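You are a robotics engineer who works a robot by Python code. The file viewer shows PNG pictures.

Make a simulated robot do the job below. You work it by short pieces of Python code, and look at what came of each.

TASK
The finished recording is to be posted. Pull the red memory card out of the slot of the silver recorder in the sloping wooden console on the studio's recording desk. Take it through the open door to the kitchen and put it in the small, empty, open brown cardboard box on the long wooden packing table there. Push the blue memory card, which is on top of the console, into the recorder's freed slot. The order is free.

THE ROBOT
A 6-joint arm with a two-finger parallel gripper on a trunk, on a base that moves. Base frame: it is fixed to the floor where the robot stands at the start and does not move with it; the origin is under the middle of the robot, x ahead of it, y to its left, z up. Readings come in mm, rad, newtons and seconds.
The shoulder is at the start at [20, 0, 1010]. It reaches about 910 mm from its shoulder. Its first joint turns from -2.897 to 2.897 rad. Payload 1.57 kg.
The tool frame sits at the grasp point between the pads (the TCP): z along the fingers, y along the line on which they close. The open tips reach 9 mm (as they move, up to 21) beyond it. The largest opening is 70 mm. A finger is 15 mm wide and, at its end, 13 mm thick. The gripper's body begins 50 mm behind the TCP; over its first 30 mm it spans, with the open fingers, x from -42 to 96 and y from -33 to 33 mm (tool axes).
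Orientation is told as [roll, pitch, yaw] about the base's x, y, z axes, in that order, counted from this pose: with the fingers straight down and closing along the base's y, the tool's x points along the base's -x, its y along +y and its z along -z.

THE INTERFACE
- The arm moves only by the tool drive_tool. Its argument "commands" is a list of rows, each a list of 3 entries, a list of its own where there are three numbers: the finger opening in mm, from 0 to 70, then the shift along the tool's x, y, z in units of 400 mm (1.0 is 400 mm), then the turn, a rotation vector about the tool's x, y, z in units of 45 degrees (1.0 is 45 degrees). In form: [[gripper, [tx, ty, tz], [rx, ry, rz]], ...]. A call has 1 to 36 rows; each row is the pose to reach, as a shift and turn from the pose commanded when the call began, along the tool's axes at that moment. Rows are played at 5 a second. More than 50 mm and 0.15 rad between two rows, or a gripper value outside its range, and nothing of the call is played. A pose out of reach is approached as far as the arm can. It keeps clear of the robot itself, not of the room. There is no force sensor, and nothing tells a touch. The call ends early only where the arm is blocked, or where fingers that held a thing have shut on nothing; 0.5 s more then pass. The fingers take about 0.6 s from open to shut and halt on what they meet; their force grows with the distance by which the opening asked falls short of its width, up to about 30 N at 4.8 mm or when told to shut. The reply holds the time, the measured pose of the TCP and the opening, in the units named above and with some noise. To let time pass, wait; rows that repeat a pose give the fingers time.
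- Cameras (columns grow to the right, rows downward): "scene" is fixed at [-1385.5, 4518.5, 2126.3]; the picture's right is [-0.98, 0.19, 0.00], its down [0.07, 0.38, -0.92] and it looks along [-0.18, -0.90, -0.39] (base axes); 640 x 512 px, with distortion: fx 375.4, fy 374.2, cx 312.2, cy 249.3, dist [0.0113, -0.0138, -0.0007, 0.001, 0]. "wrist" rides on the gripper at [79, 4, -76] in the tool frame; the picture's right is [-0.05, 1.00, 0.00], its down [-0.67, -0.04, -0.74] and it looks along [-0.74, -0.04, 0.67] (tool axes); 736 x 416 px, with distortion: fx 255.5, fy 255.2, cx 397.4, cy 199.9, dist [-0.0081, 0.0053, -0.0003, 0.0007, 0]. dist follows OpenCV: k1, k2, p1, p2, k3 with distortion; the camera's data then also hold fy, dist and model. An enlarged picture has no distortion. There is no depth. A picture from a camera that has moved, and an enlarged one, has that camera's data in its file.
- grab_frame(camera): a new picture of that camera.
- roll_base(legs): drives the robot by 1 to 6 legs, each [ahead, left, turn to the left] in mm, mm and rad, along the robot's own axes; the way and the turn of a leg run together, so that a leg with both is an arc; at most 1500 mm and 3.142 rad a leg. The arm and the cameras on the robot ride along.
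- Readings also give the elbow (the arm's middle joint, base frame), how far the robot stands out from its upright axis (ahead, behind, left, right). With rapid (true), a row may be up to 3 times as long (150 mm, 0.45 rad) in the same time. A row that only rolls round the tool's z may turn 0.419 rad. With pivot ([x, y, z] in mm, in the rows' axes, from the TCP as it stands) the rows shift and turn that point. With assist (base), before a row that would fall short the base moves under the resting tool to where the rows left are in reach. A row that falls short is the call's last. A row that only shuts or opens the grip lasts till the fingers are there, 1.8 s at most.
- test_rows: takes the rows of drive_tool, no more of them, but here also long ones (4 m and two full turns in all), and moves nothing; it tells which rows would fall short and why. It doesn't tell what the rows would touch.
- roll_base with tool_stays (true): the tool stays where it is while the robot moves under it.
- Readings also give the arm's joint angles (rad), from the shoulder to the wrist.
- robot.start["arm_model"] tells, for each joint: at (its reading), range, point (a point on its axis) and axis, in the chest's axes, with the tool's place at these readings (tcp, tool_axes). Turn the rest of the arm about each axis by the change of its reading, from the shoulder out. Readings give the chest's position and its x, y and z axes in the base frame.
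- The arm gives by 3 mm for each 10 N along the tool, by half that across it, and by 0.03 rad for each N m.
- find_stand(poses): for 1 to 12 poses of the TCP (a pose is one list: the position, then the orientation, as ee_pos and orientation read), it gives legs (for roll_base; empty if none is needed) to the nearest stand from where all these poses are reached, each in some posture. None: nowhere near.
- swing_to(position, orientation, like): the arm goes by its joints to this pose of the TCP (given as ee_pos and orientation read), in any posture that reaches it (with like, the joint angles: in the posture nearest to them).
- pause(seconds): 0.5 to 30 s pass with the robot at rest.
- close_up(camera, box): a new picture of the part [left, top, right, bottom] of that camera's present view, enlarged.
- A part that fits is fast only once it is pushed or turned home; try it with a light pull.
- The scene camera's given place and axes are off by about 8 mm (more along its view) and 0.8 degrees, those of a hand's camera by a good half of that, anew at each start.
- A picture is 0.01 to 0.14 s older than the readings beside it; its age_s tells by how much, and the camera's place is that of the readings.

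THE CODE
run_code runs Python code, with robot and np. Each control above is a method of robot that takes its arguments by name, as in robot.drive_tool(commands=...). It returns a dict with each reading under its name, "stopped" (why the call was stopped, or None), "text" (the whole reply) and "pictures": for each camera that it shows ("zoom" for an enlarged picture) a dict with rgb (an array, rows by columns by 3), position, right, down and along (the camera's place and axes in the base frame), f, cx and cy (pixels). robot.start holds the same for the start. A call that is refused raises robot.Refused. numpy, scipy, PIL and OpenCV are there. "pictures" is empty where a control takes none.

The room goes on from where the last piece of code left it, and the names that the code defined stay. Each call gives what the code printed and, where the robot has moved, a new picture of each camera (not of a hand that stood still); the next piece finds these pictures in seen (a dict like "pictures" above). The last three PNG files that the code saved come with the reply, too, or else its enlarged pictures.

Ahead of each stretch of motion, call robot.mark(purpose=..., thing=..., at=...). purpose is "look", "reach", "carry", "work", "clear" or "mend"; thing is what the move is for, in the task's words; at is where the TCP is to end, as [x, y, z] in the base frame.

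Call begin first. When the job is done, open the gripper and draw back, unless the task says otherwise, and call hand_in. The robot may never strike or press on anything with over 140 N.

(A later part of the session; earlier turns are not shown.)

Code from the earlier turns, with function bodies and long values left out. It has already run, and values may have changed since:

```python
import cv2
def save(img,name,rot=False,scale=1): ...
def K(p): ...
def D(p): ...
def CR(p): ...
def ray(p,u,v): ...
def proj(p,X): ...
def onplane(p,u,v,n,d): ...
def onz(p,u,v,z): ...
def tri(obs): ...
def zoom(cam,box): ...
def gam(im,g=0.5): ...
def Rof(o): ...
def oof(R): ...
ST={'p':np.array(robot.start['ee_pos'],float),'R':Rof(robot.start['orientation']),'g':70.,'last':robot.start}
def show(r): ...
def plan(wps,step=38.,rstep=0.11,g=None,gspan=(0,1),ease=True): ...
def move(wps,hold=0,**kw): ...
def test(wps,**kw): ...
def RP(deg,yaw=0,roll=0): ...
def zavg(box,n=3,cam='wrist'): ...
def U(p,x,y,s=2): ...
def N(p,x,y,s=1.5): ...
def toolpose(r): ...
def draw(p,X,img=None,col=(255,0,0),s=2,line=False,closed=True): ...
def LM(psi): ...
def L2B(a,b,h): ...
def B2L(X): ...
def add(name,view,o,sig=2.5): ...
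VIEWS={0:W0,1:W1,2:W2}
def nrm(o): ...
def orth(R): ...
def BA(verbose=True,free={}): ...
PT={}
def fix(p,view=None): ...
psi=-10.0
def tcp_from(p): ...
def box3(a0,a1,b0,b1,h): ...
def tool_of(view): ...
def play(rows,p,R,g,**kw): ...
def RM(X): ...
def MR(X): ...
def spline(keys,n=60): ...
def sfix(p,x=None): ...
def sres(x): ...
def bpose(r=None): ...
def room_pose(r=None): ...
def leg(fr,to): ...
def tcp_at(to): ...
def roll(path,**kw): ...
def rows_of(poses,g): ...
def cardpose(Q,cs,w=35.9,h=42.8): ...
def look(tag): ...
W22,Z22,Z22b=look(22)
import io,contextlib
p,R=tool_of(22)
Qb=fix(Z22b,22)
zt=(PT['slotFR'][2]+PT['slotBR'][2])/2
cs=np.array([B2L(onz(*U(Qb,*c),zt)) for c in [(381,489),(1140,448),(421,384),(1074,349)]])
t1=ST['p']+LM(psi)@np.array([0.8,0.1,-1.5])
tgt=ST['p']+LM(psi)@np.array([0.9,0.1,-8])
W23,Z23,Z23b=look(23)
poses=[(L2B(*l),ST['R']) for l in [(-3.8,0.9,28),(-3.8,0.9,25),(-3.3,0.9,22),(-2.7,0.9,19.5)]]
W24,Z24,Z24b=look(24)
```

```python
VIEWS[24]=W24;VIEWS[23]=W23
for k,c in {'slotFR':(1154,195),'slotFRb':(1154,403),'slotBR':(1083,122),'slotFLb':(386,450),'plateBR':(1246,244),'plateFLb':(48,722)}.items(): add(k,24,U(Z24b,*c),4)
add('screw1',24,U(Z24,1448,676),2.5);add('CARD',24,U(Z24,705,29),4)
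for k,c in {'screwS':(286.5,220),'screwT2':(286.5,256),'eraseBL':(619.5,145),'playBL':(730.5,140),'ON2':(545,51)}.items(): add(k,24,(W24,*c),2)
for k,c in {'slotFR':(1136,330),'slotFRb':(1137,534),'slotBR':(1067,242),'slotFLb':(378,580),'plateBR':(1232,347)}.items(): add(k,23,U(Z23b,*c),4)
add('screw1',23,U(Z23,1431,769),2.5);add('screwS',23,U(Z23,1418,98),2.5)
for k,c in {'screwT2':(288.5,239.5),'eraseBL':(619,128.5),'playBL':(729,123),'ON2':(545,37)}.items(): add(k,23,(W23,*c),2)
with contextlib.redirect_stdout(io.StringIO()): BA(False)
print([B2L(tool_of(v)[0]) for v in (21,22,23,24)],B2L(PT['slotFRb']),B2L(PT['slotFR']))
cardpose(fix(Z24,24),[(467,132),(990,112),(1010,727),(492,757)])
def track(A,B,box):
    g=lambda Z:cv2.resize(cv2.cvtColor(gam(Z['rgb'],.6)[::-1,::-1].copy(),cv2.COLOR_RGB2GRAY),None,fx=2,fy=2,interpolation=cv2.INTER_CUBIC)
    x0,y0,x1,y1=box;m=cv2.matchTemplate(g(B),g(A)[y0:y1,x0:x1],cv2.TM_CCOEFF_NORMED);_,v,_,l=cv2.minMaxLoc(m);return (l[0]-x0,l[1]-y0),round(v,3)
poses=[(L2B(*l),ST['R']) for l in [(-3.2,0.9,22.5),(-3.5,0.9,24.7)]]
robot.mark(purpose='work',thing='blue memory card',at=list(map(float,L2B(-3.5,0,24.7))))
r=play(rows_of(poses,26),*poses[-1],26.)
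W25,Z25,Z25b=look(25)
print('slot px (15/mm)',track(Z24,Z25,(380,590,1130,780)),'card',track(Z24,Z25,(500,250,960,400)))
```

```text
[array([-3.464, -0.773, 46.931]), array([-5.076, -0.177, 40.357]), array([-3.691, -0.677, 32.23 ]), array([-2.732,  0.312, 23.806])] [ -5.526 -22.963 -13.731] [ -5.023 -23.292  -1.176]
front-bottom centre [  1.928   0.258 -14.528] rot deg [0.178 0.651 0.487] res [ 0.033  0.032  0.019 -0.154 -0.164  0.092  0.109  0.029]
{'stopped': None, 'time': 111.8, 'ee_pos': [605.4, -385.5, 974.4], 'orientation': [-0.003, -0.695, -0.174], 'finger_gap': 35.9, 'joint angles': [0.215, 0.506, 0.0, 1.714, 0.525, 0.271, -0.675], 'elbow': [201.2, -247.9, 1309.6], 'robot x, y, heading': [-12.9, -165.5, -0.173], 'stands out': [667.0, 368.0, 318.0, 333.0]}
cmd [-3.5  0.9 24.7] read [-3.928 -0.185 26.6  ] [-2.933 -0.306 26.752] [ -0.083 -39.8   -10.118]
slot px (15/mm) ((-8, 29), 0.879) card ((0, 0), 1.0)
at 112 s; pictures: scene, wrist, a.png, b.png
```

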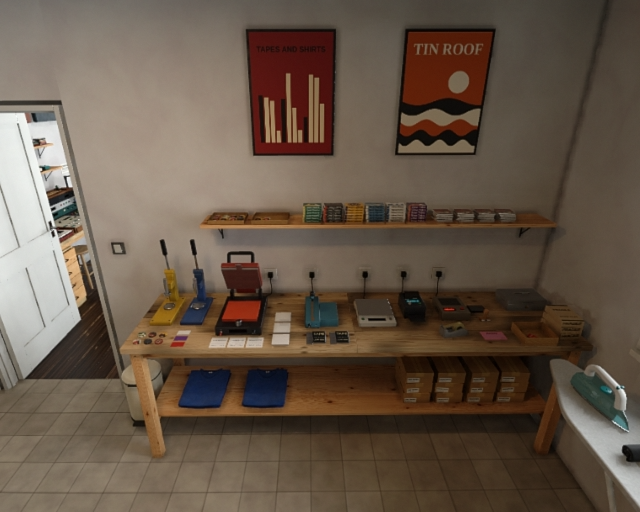

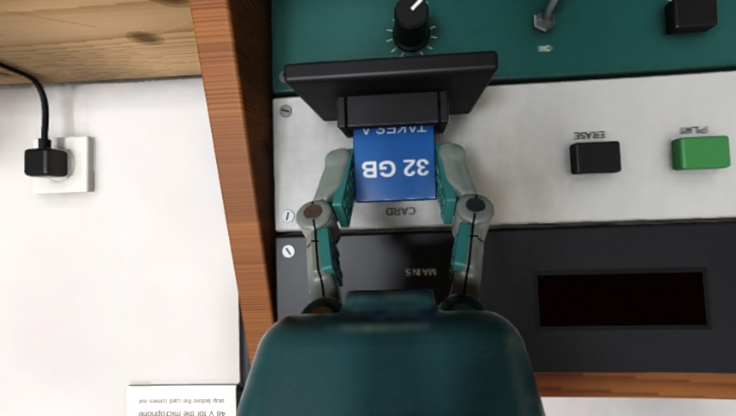

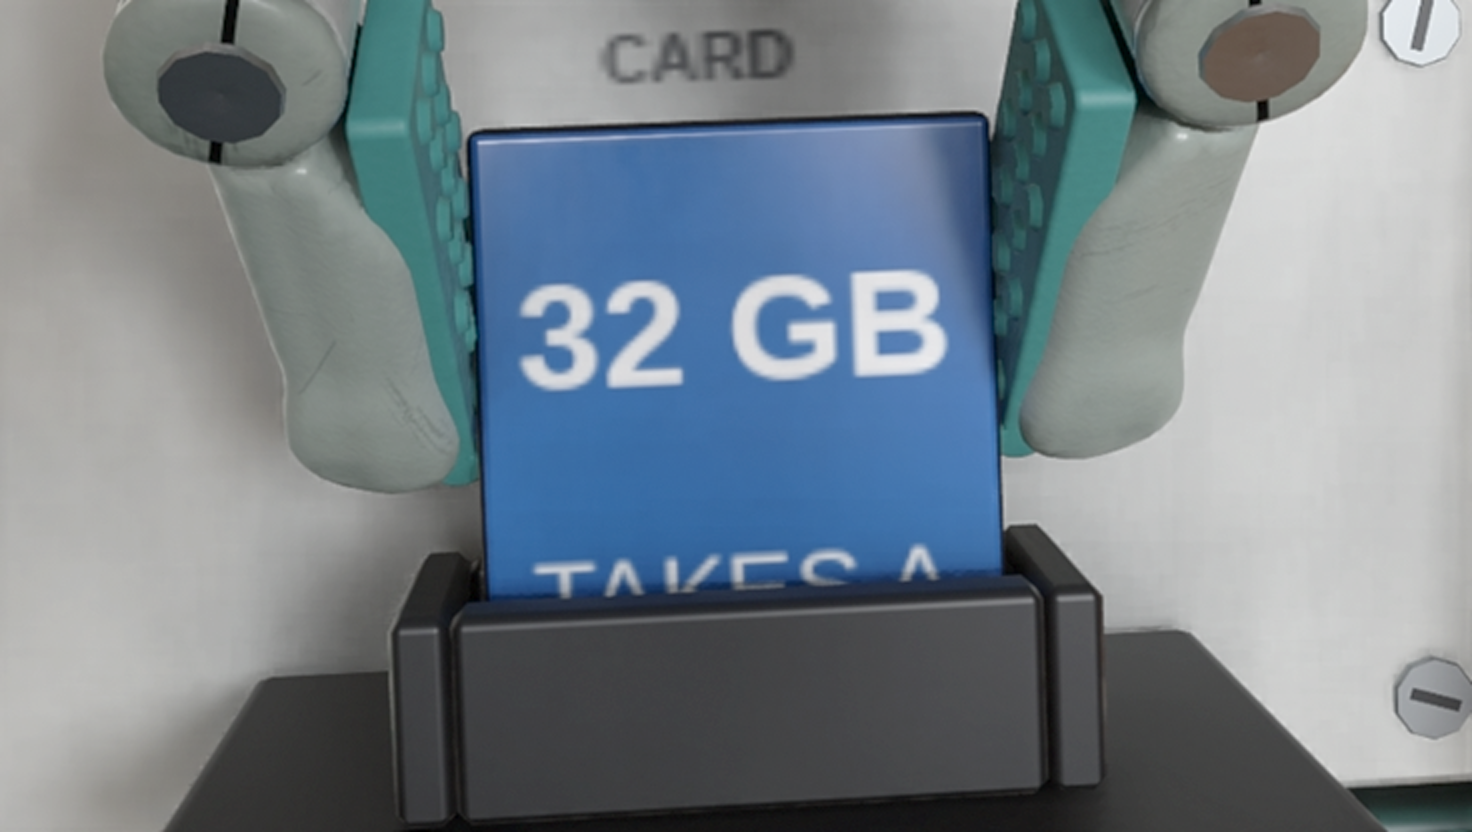

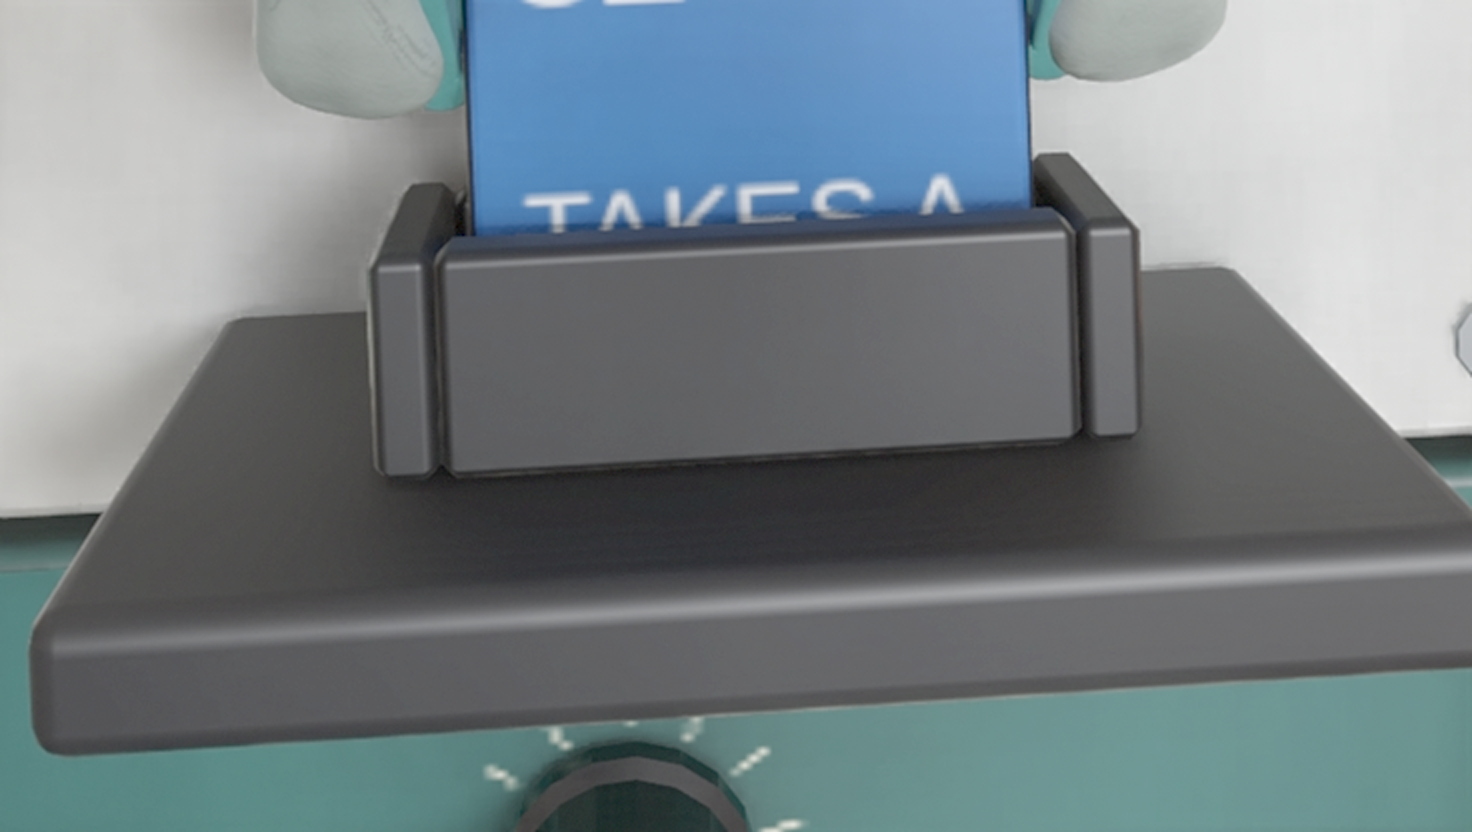

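```python
poses=[(L2B(*l),ST['R']) for l in [(-3.9,1.1,30),(-4.0,1.2,38),(-4.0,1.2,46),(-4.0,1.2,51)]]
robot.mark(purpose='work',thing='blue memory card',at=list(map(float,poses[-1][0])))
r=play(rows_of(poses,26),*poses[-1],26.)
W26,Z26,Z26b=look(26)
print('card',track(Z24,Z26,(500,250,960,400)))
```

```text
{'stopped': None, 'time': 113.0, 'ee_pos': [605.4, -386.0, 1000.8], 'orientation': [-0.003, -0.695, -0.174], 'finger_gap': 35.9, 'joint angles': [0.213, 0.468, 0.0, 1.689, 0.429, 0.326, -0.576], 'elbow': [189.3, -241.7, 1316.0], 'robot x, y, heading': [-12.8, -165.5, -0.173], 'stands out': [667.0, 368.0, 318.0, 333.0]}
cmd [-4.   1.2 51. ] read [-3.841 -0.677 53.   ] [-3.911  0.712 52.021] [ -0.159 -39.781 -10.026]
card ((0, 0), 0.999)
at 113 s; pictures: scene, wrist, a.png, b.png
```

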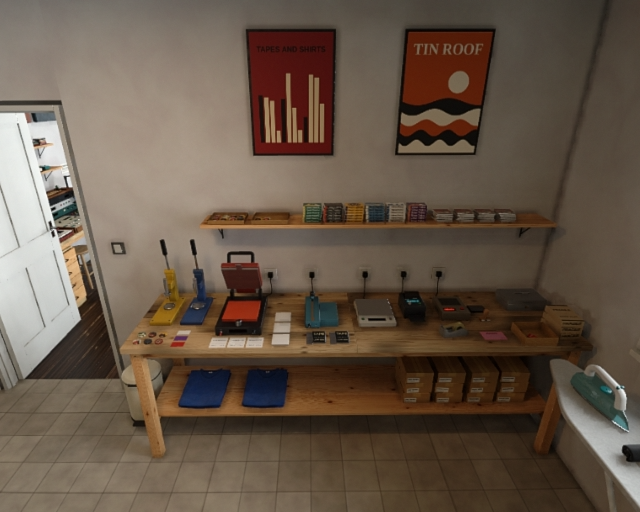

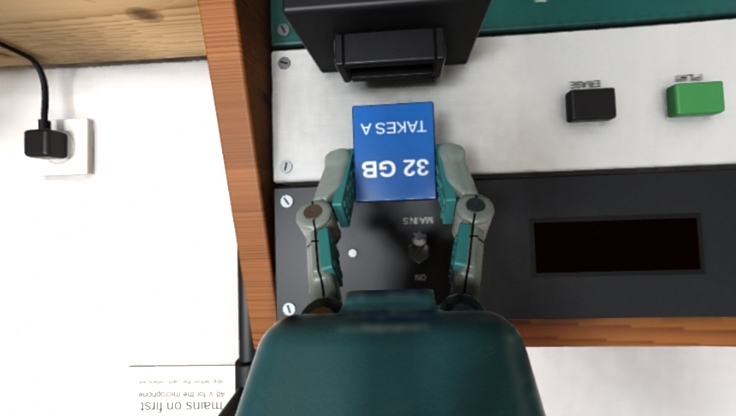

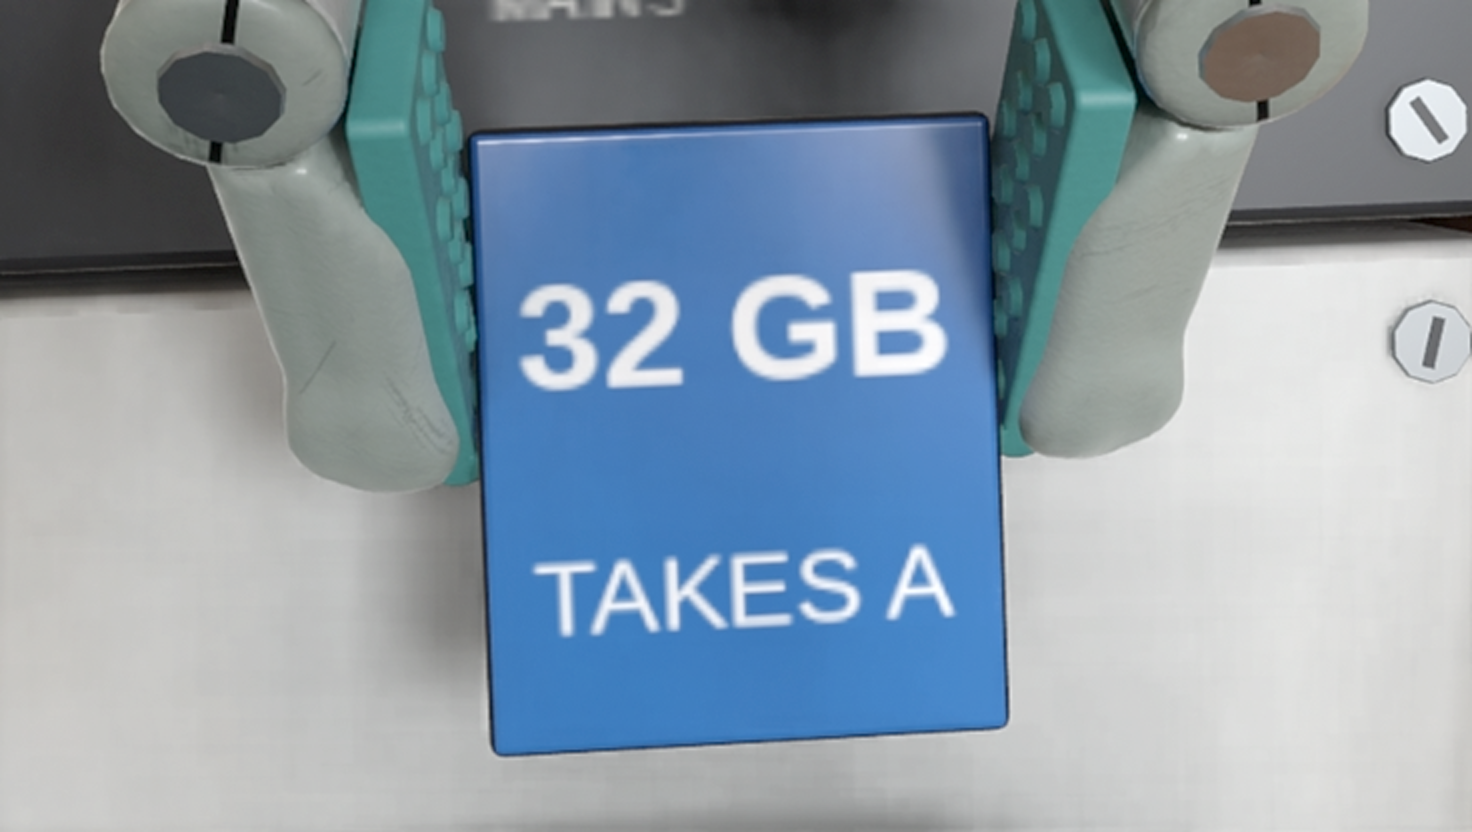

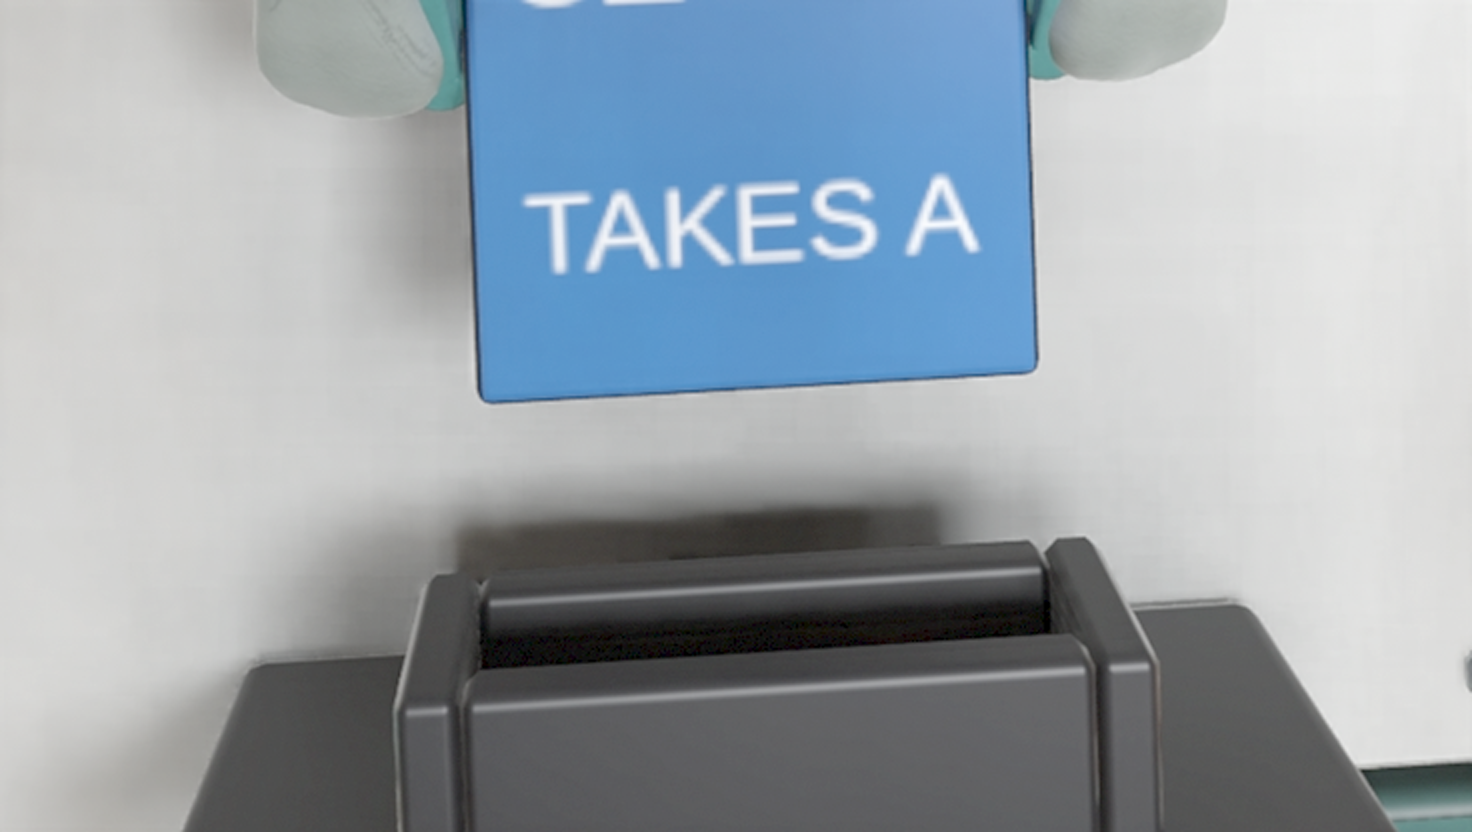

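```python
def rel(Z,ref=None):
    ref=ref or Z24
    l,_=track(ref,Z,(385,585,480,810));rr,_=track(ref,Z,(1040,550,1135,770));c,_=track(ref,Z,(500,250,960,400))
    da=(rr[0]-l[0])/655*105;print('posts',l,rr,'card',c,' da %.2f db %.2f dh %.2f'%(da,(l[0]+rr[0])/2/15.4,(l[1]+rr[1])/2/15.4-0.37*da))
poses=[(L2B(*l),ST['R']) for l in [(-3.9,0.9,46),(-3.8,0.8,41),(-3.8,0.8,37.5),(-3.8,0.8,34.5),(-3.8,0.8,31.2)]]
robot.mark(purpose='work',thing='blue memory card',at=list(map(float,L2B(-3.8,0,24))))
r=play(rows_of(poses,26),*poses[-1],26.)
Z27=zavg([280,90,510,220]);l,_=track(Z23,Z27,(380,630,480,800));c,_=track(Z23,Z27,(500,250,960,400));print(l,c)
if abs(l[1])<20 and abs(c[1])<4 and not r['stopped']:
    poses=[(L2B(*l),ST['R']) for l in [(-3.9,0.9,27.5),(-3.9,0.9,24),(-3.8,0.9,21),(-3.6,0.9,18.5),(-3.4,0.9,16)]]
    r=play(rows_of(poses,26),*poses[-1],26.)
W28,Z28,Z28b=look(28)
rel(Z25);rel(Z28)
```

```text
{'stopped': None, 'time': 114.3, 'ee_pos': [604.9, -385.4, 979.9], 'orientation': [-0.005, -0.695, -0.174], 'finger_gap': 35.9, 'joint angles': [0.213, 0.494, 0.0, 1.712, 0.499, 0.283, -0.648], 'elbow': [195.6, -248.8, 1312.4], 'robot x, y, heading': [-12.8, -165.5, -0.173], 'stands out': [666.0, 368.0, 318.0, 333.0]}
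(16, 0) (0, 0)
{'stopped': None, 'time': 115.6, 'ee_pos': [605.5, -385.0, 971.2], 'orientation': [-0.004, -0.7, -0.173], 'finger_gap': 35.9, 'joint angles': [0.213, 0.51, 0.0, 1.721, 0.559, 0.258, -0.709], 'elbow': [200.6, -248.4, 1308.7], 'robot x, y, heading': [-12.8, -165.4, -0.173], 'stands out': [667.0, 368.0, 318.0, 333.0]}
cmd [-3.4  0.9 16. ] read [-3.916  0.325 23.4  ] [-2.369  0.974 23.55 ] [ -0.048 -40.27  -10.102]
posts (-7, 22) (-14, 30) card (0, 0)  da -1.12 db -0.68 dh 2.10
posts (13, -9) (3, -9) card (0, 0)  da -1.60 db 0.52 dh 0.01
at 116 s; pictures: scene, wrist, a.png, b.png
```

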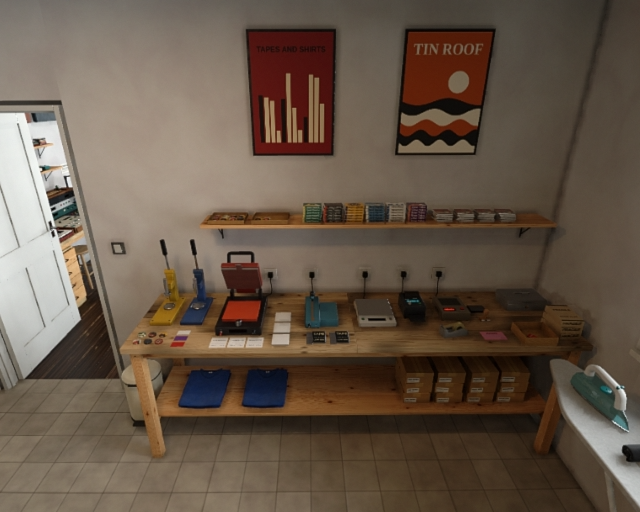

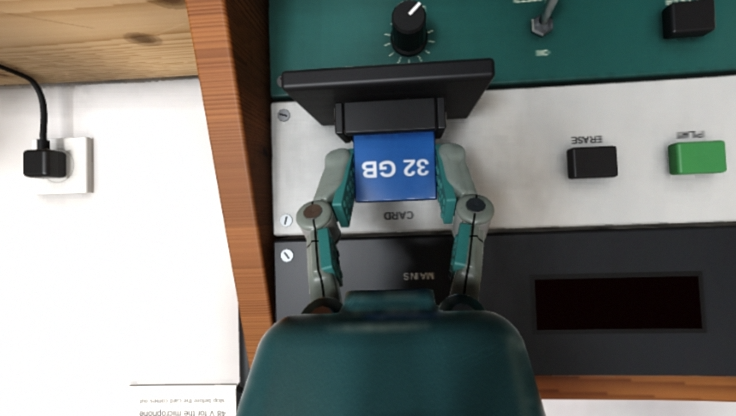

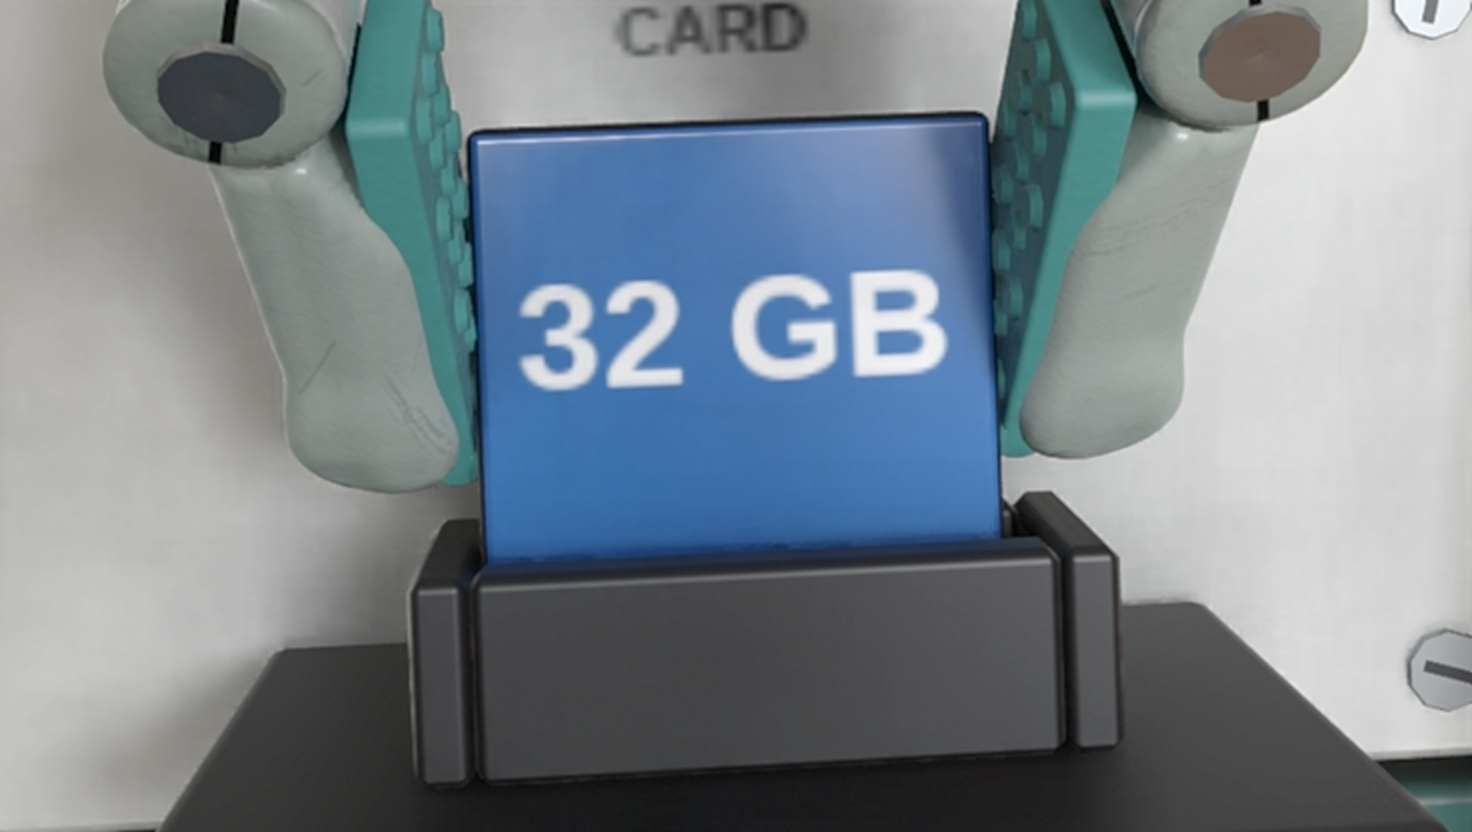

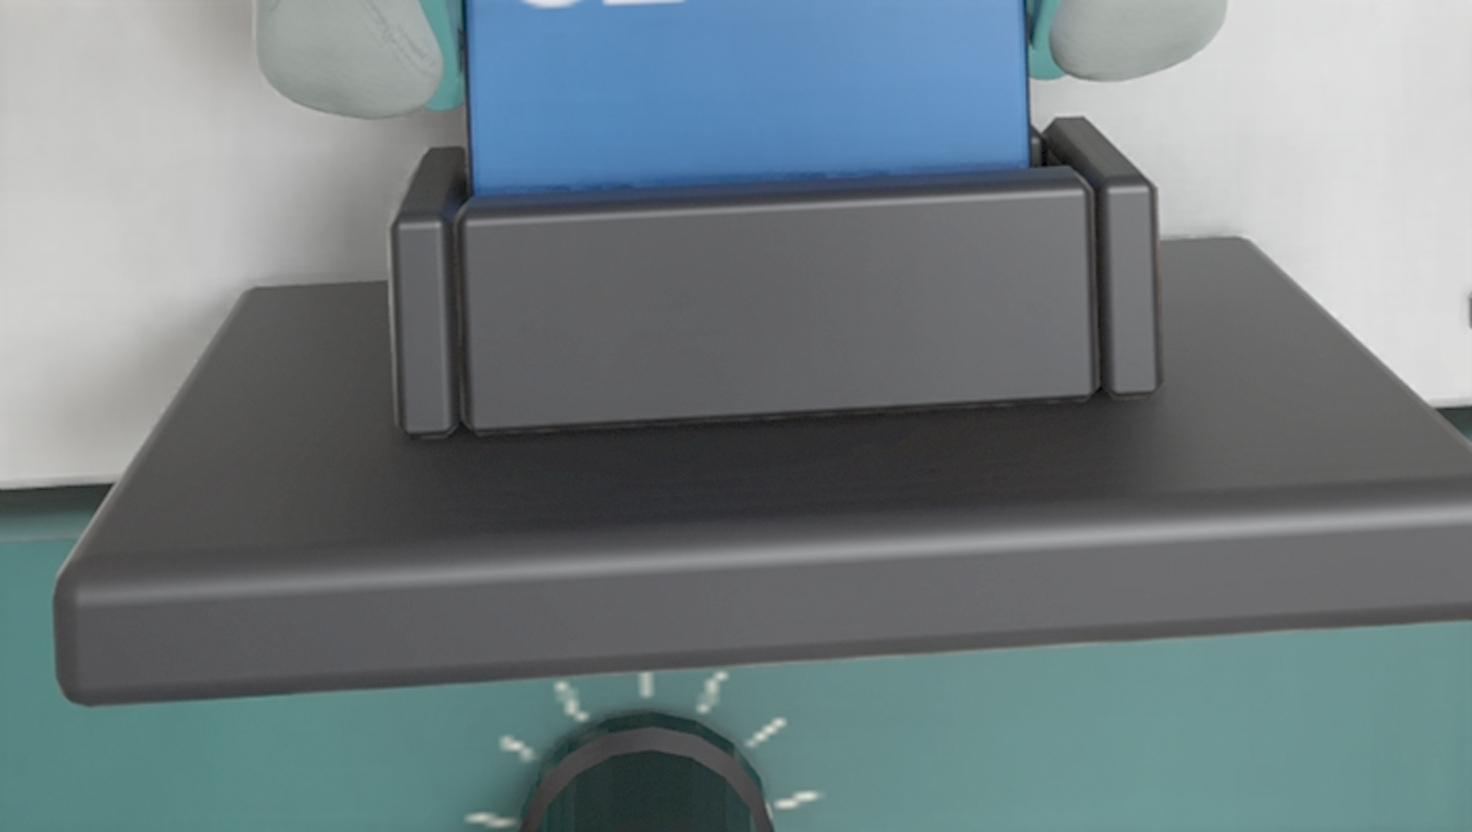

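```python
poses=[(L2B(*l),ST['R']) for l in [(-3.7,0.9,19.5),(-3.9,0.9,22),(-4.0,0.9,23.4)]]
robot.mark(purpose='work',thing='blue memory card',at=list(map(float,L2B(-4,0,24))))
r=play(rows_of(poses,26),*poses[-1],26.)
W29,Z29,Z29b=look(29)
rel(Z29)
```

```text
{'stopped': None, 'time': 116.4, 'ee_pos': [605.7, -385.5, 971.4], 'orientation': [-0.003, -0.695, -0.172], 'finger_gap': 35.9, 'joint angles': [0.213, 0.508, 0.0, 1.717, 0.534, 0.267, -0.684], 'elbow': [200.6, -248.4, 1308.7], 'robot x, y, heading': [-12.9, -165.5, -0.173], 'stands out': [667.0, 368.0, 318.0, 333.0]}
cmd [-4.   0.9 23.4] read [-3.632 -0.133 23.6  ] [-3.344 -0.092 23.463] [ -0.096 -39.753 -10.011]
posts (7, -6) (-1, -5) card (0, 0)  da -1.28 db 0.19 dh 0.12
at 116 s; pictures: scene, wrist, a.png, b.png
```

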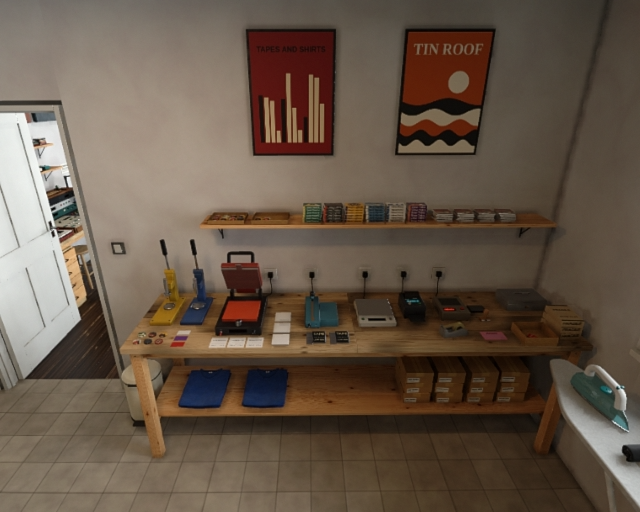

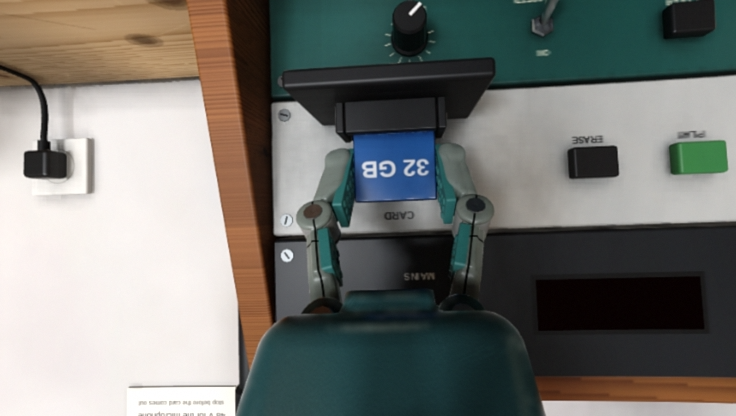

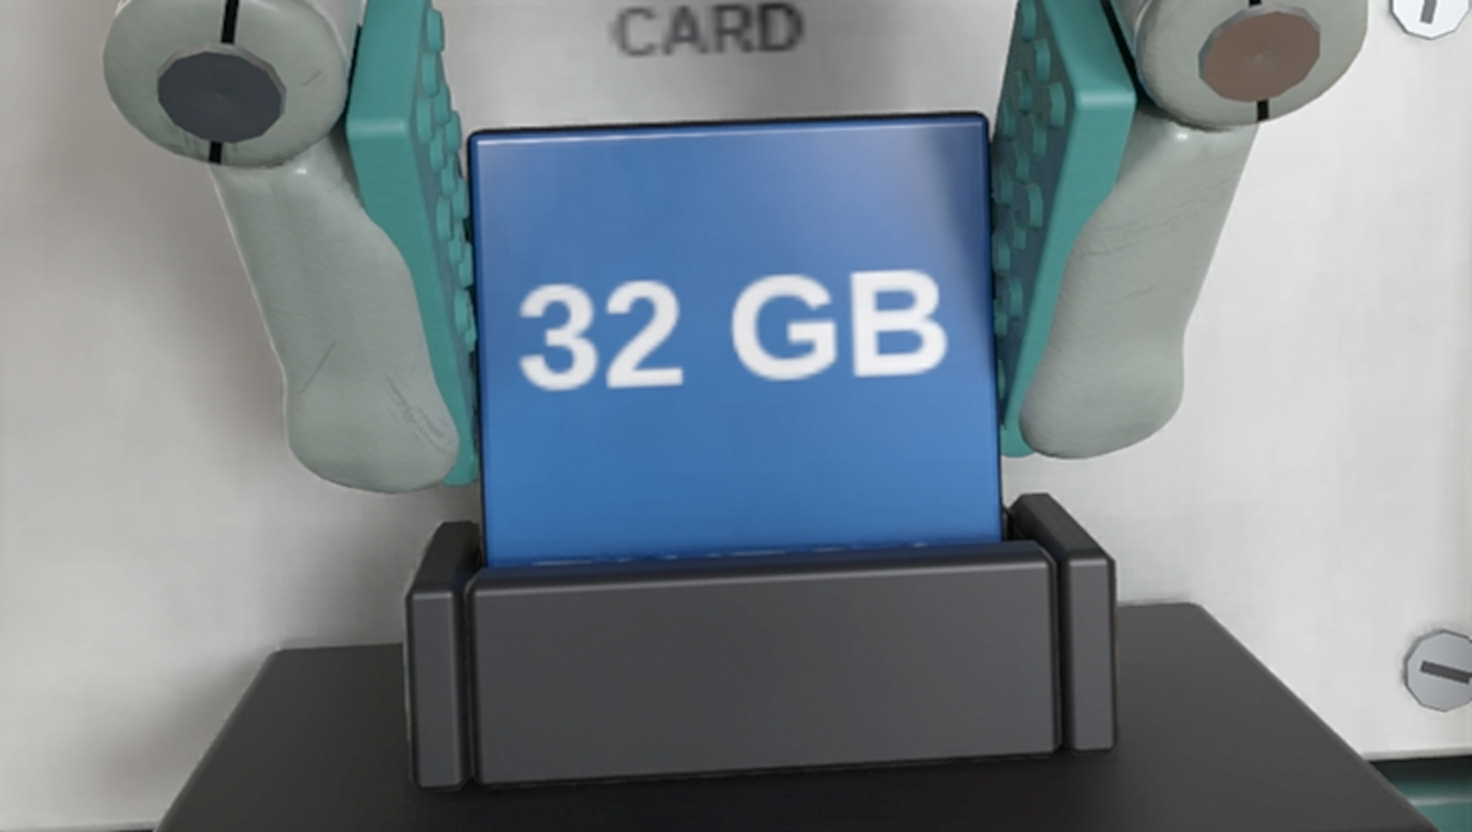

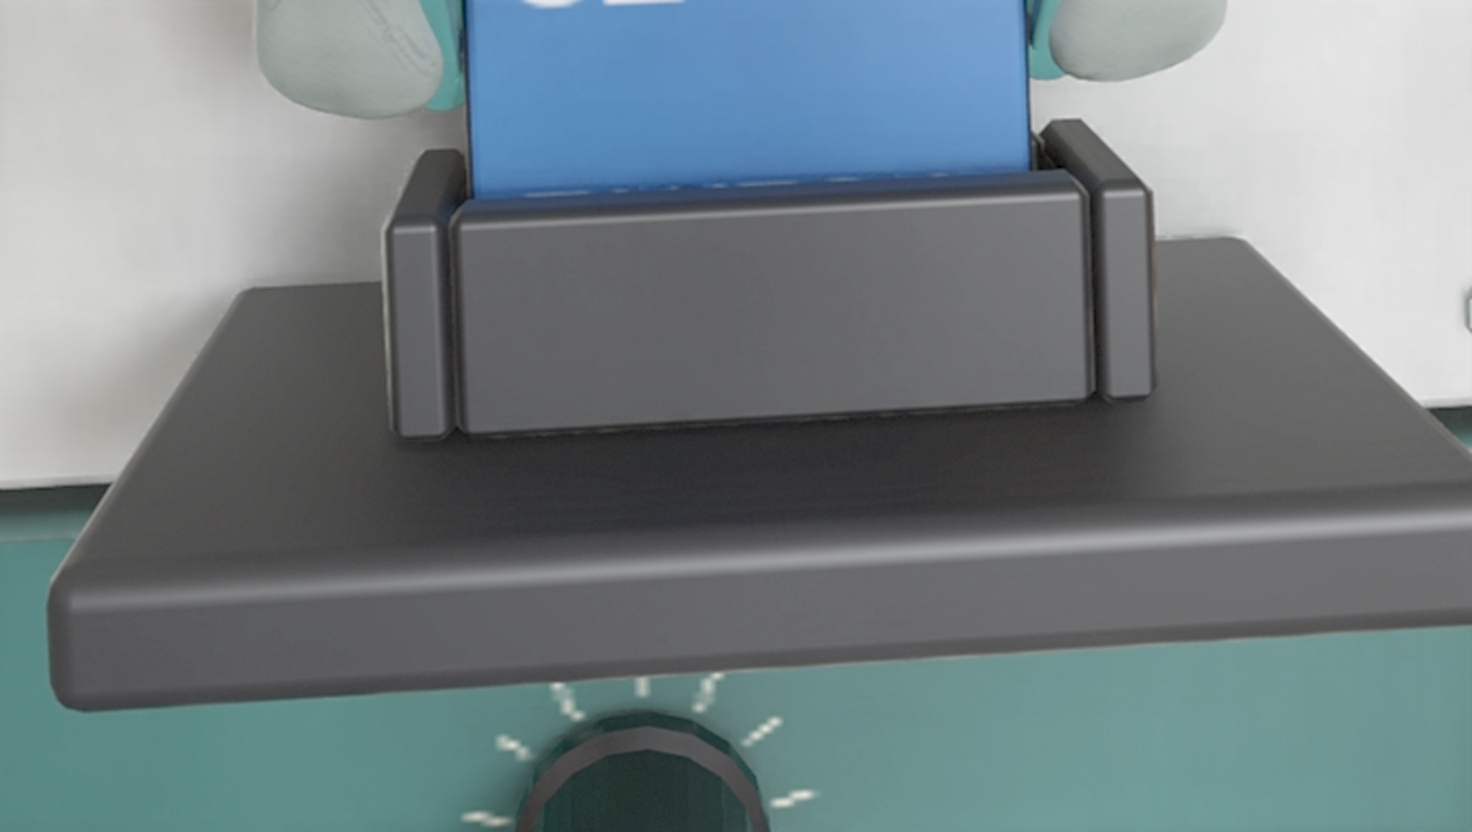

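```python
poses=[(L2B(-4.0,0.9,24.1),ST['R'])]
robot.mark(purpose='work',thing='blue memory card',at=list(map(float,L2B(-4,0,24))))
r=play(rows_of(poses,26),*poses[-1],26.)
W30,Z30,Z30b=look(30)
rel(Z30)
```

```text
{'stopped': None, 'time': 116.9, 'ee_pos': [605.8, -385.5, 971.6], 'orientation': [-0.003, -0.695, -0.172], 'finger_gap': 35.9, 'joint angles': [0.213, 0.508, 0.0, 1.717, 0.531, 0.265, -0.681], 'elbow': [201.4, -247.4, 1309.1], 'robot x, y, heading': [-12.8, -165.6, -0.173], 'stands out': [667.0, 368.0, 318.0, 333.0]}
cmd [-4.   0.9 24.1] read [-3.534 -0.115 23.8  ] [-3.246 -0.116 23.679] [ -0.134 -39.76  -10.007]
posts (4, -2) (-3, -1) card (0, 0)  da -1.12 db 0.03 dh 0.32
at 117 s; pictures: scene, wrist, a.png, b.png
```

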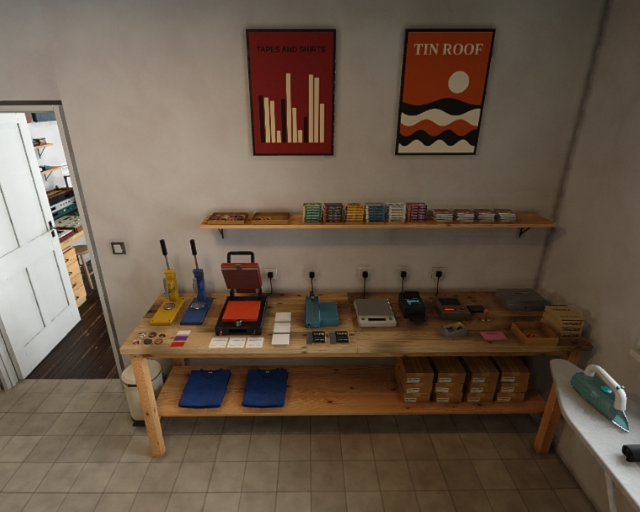

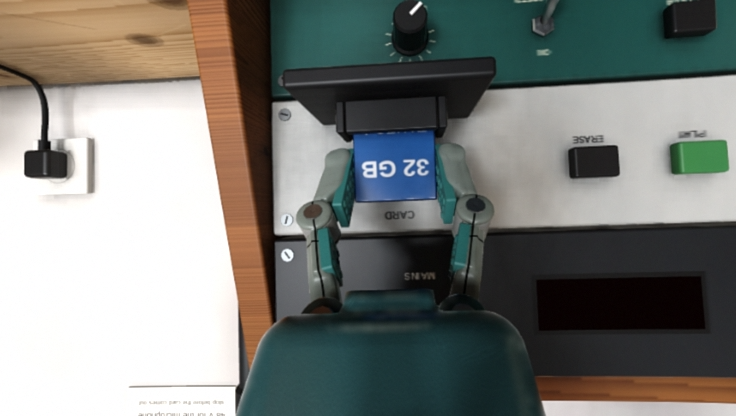

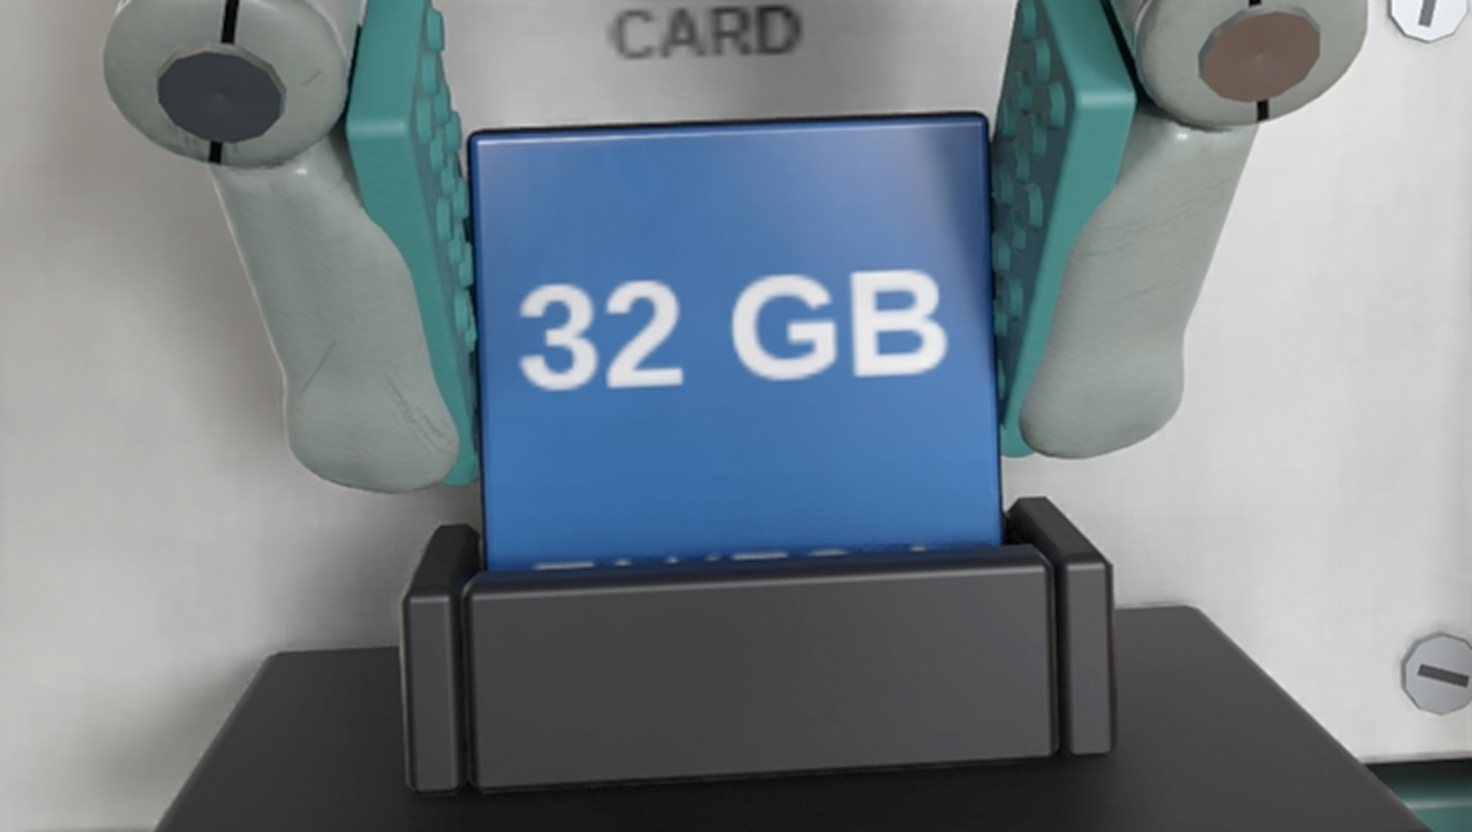

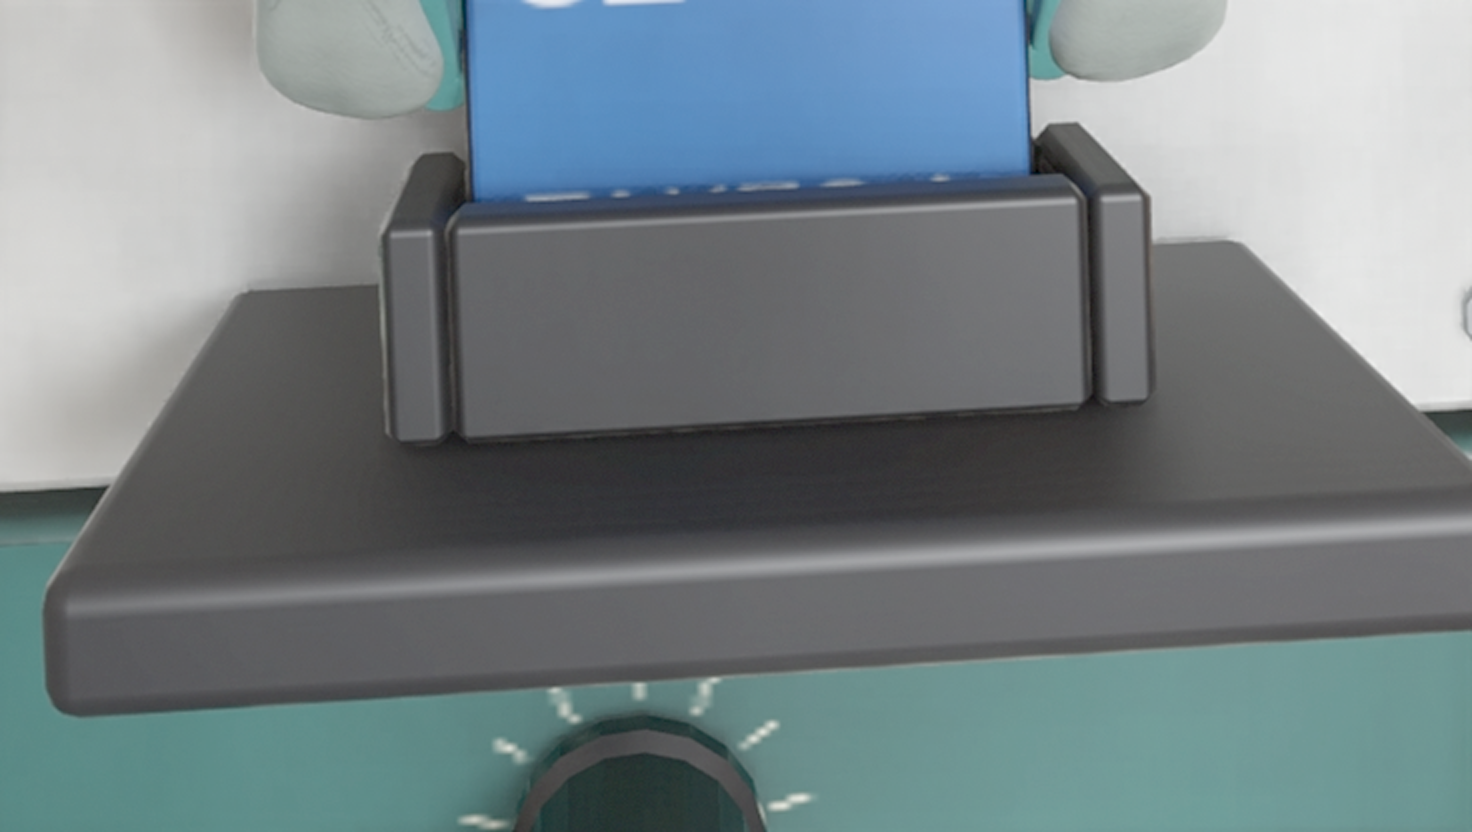

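```python
poses=[(L2B(-4.0,0.9,24.8),ST['R'])]
robot.mark(purpose='work',thing='blue memory card',at=list(map(float,L2B(-4,0,24))))
r=play(rows_of(poses,26),*poses[-1],26.)
W31,Z31,Z31b=look(31)
rel(Z31)
```

```text
{'stopped': None, 'time': 117.4, 'ee_pos': [605.7, -384.8, 973.9], 'orientation': [-0.003, -0.695, -0.172], 'finger_gap': 35.9, 'joint angles': [0.215, 0.506, 0.0, 1.716, 0.529, 0.269, -0.679], 'elbow': [199.3, -248.9, 1309.1], 'robot x, y, heading': [-12.8, -165.5, -0.173], 'stands out': [667.0, 368.0, 318.0, 333.0]}
cmd [-4.   0.9 24.8] read [-3.754  0.557 26.1  ] [-3.363  0.469 25.975] [ -0.072 -39.969 -10.156]
posts (-4, 20) (-13, 20) card (0, 0)  da -1.44 db -0.55 dh 1.83
at 117 s; pictures: scene, wrist, a.png, b.png
```

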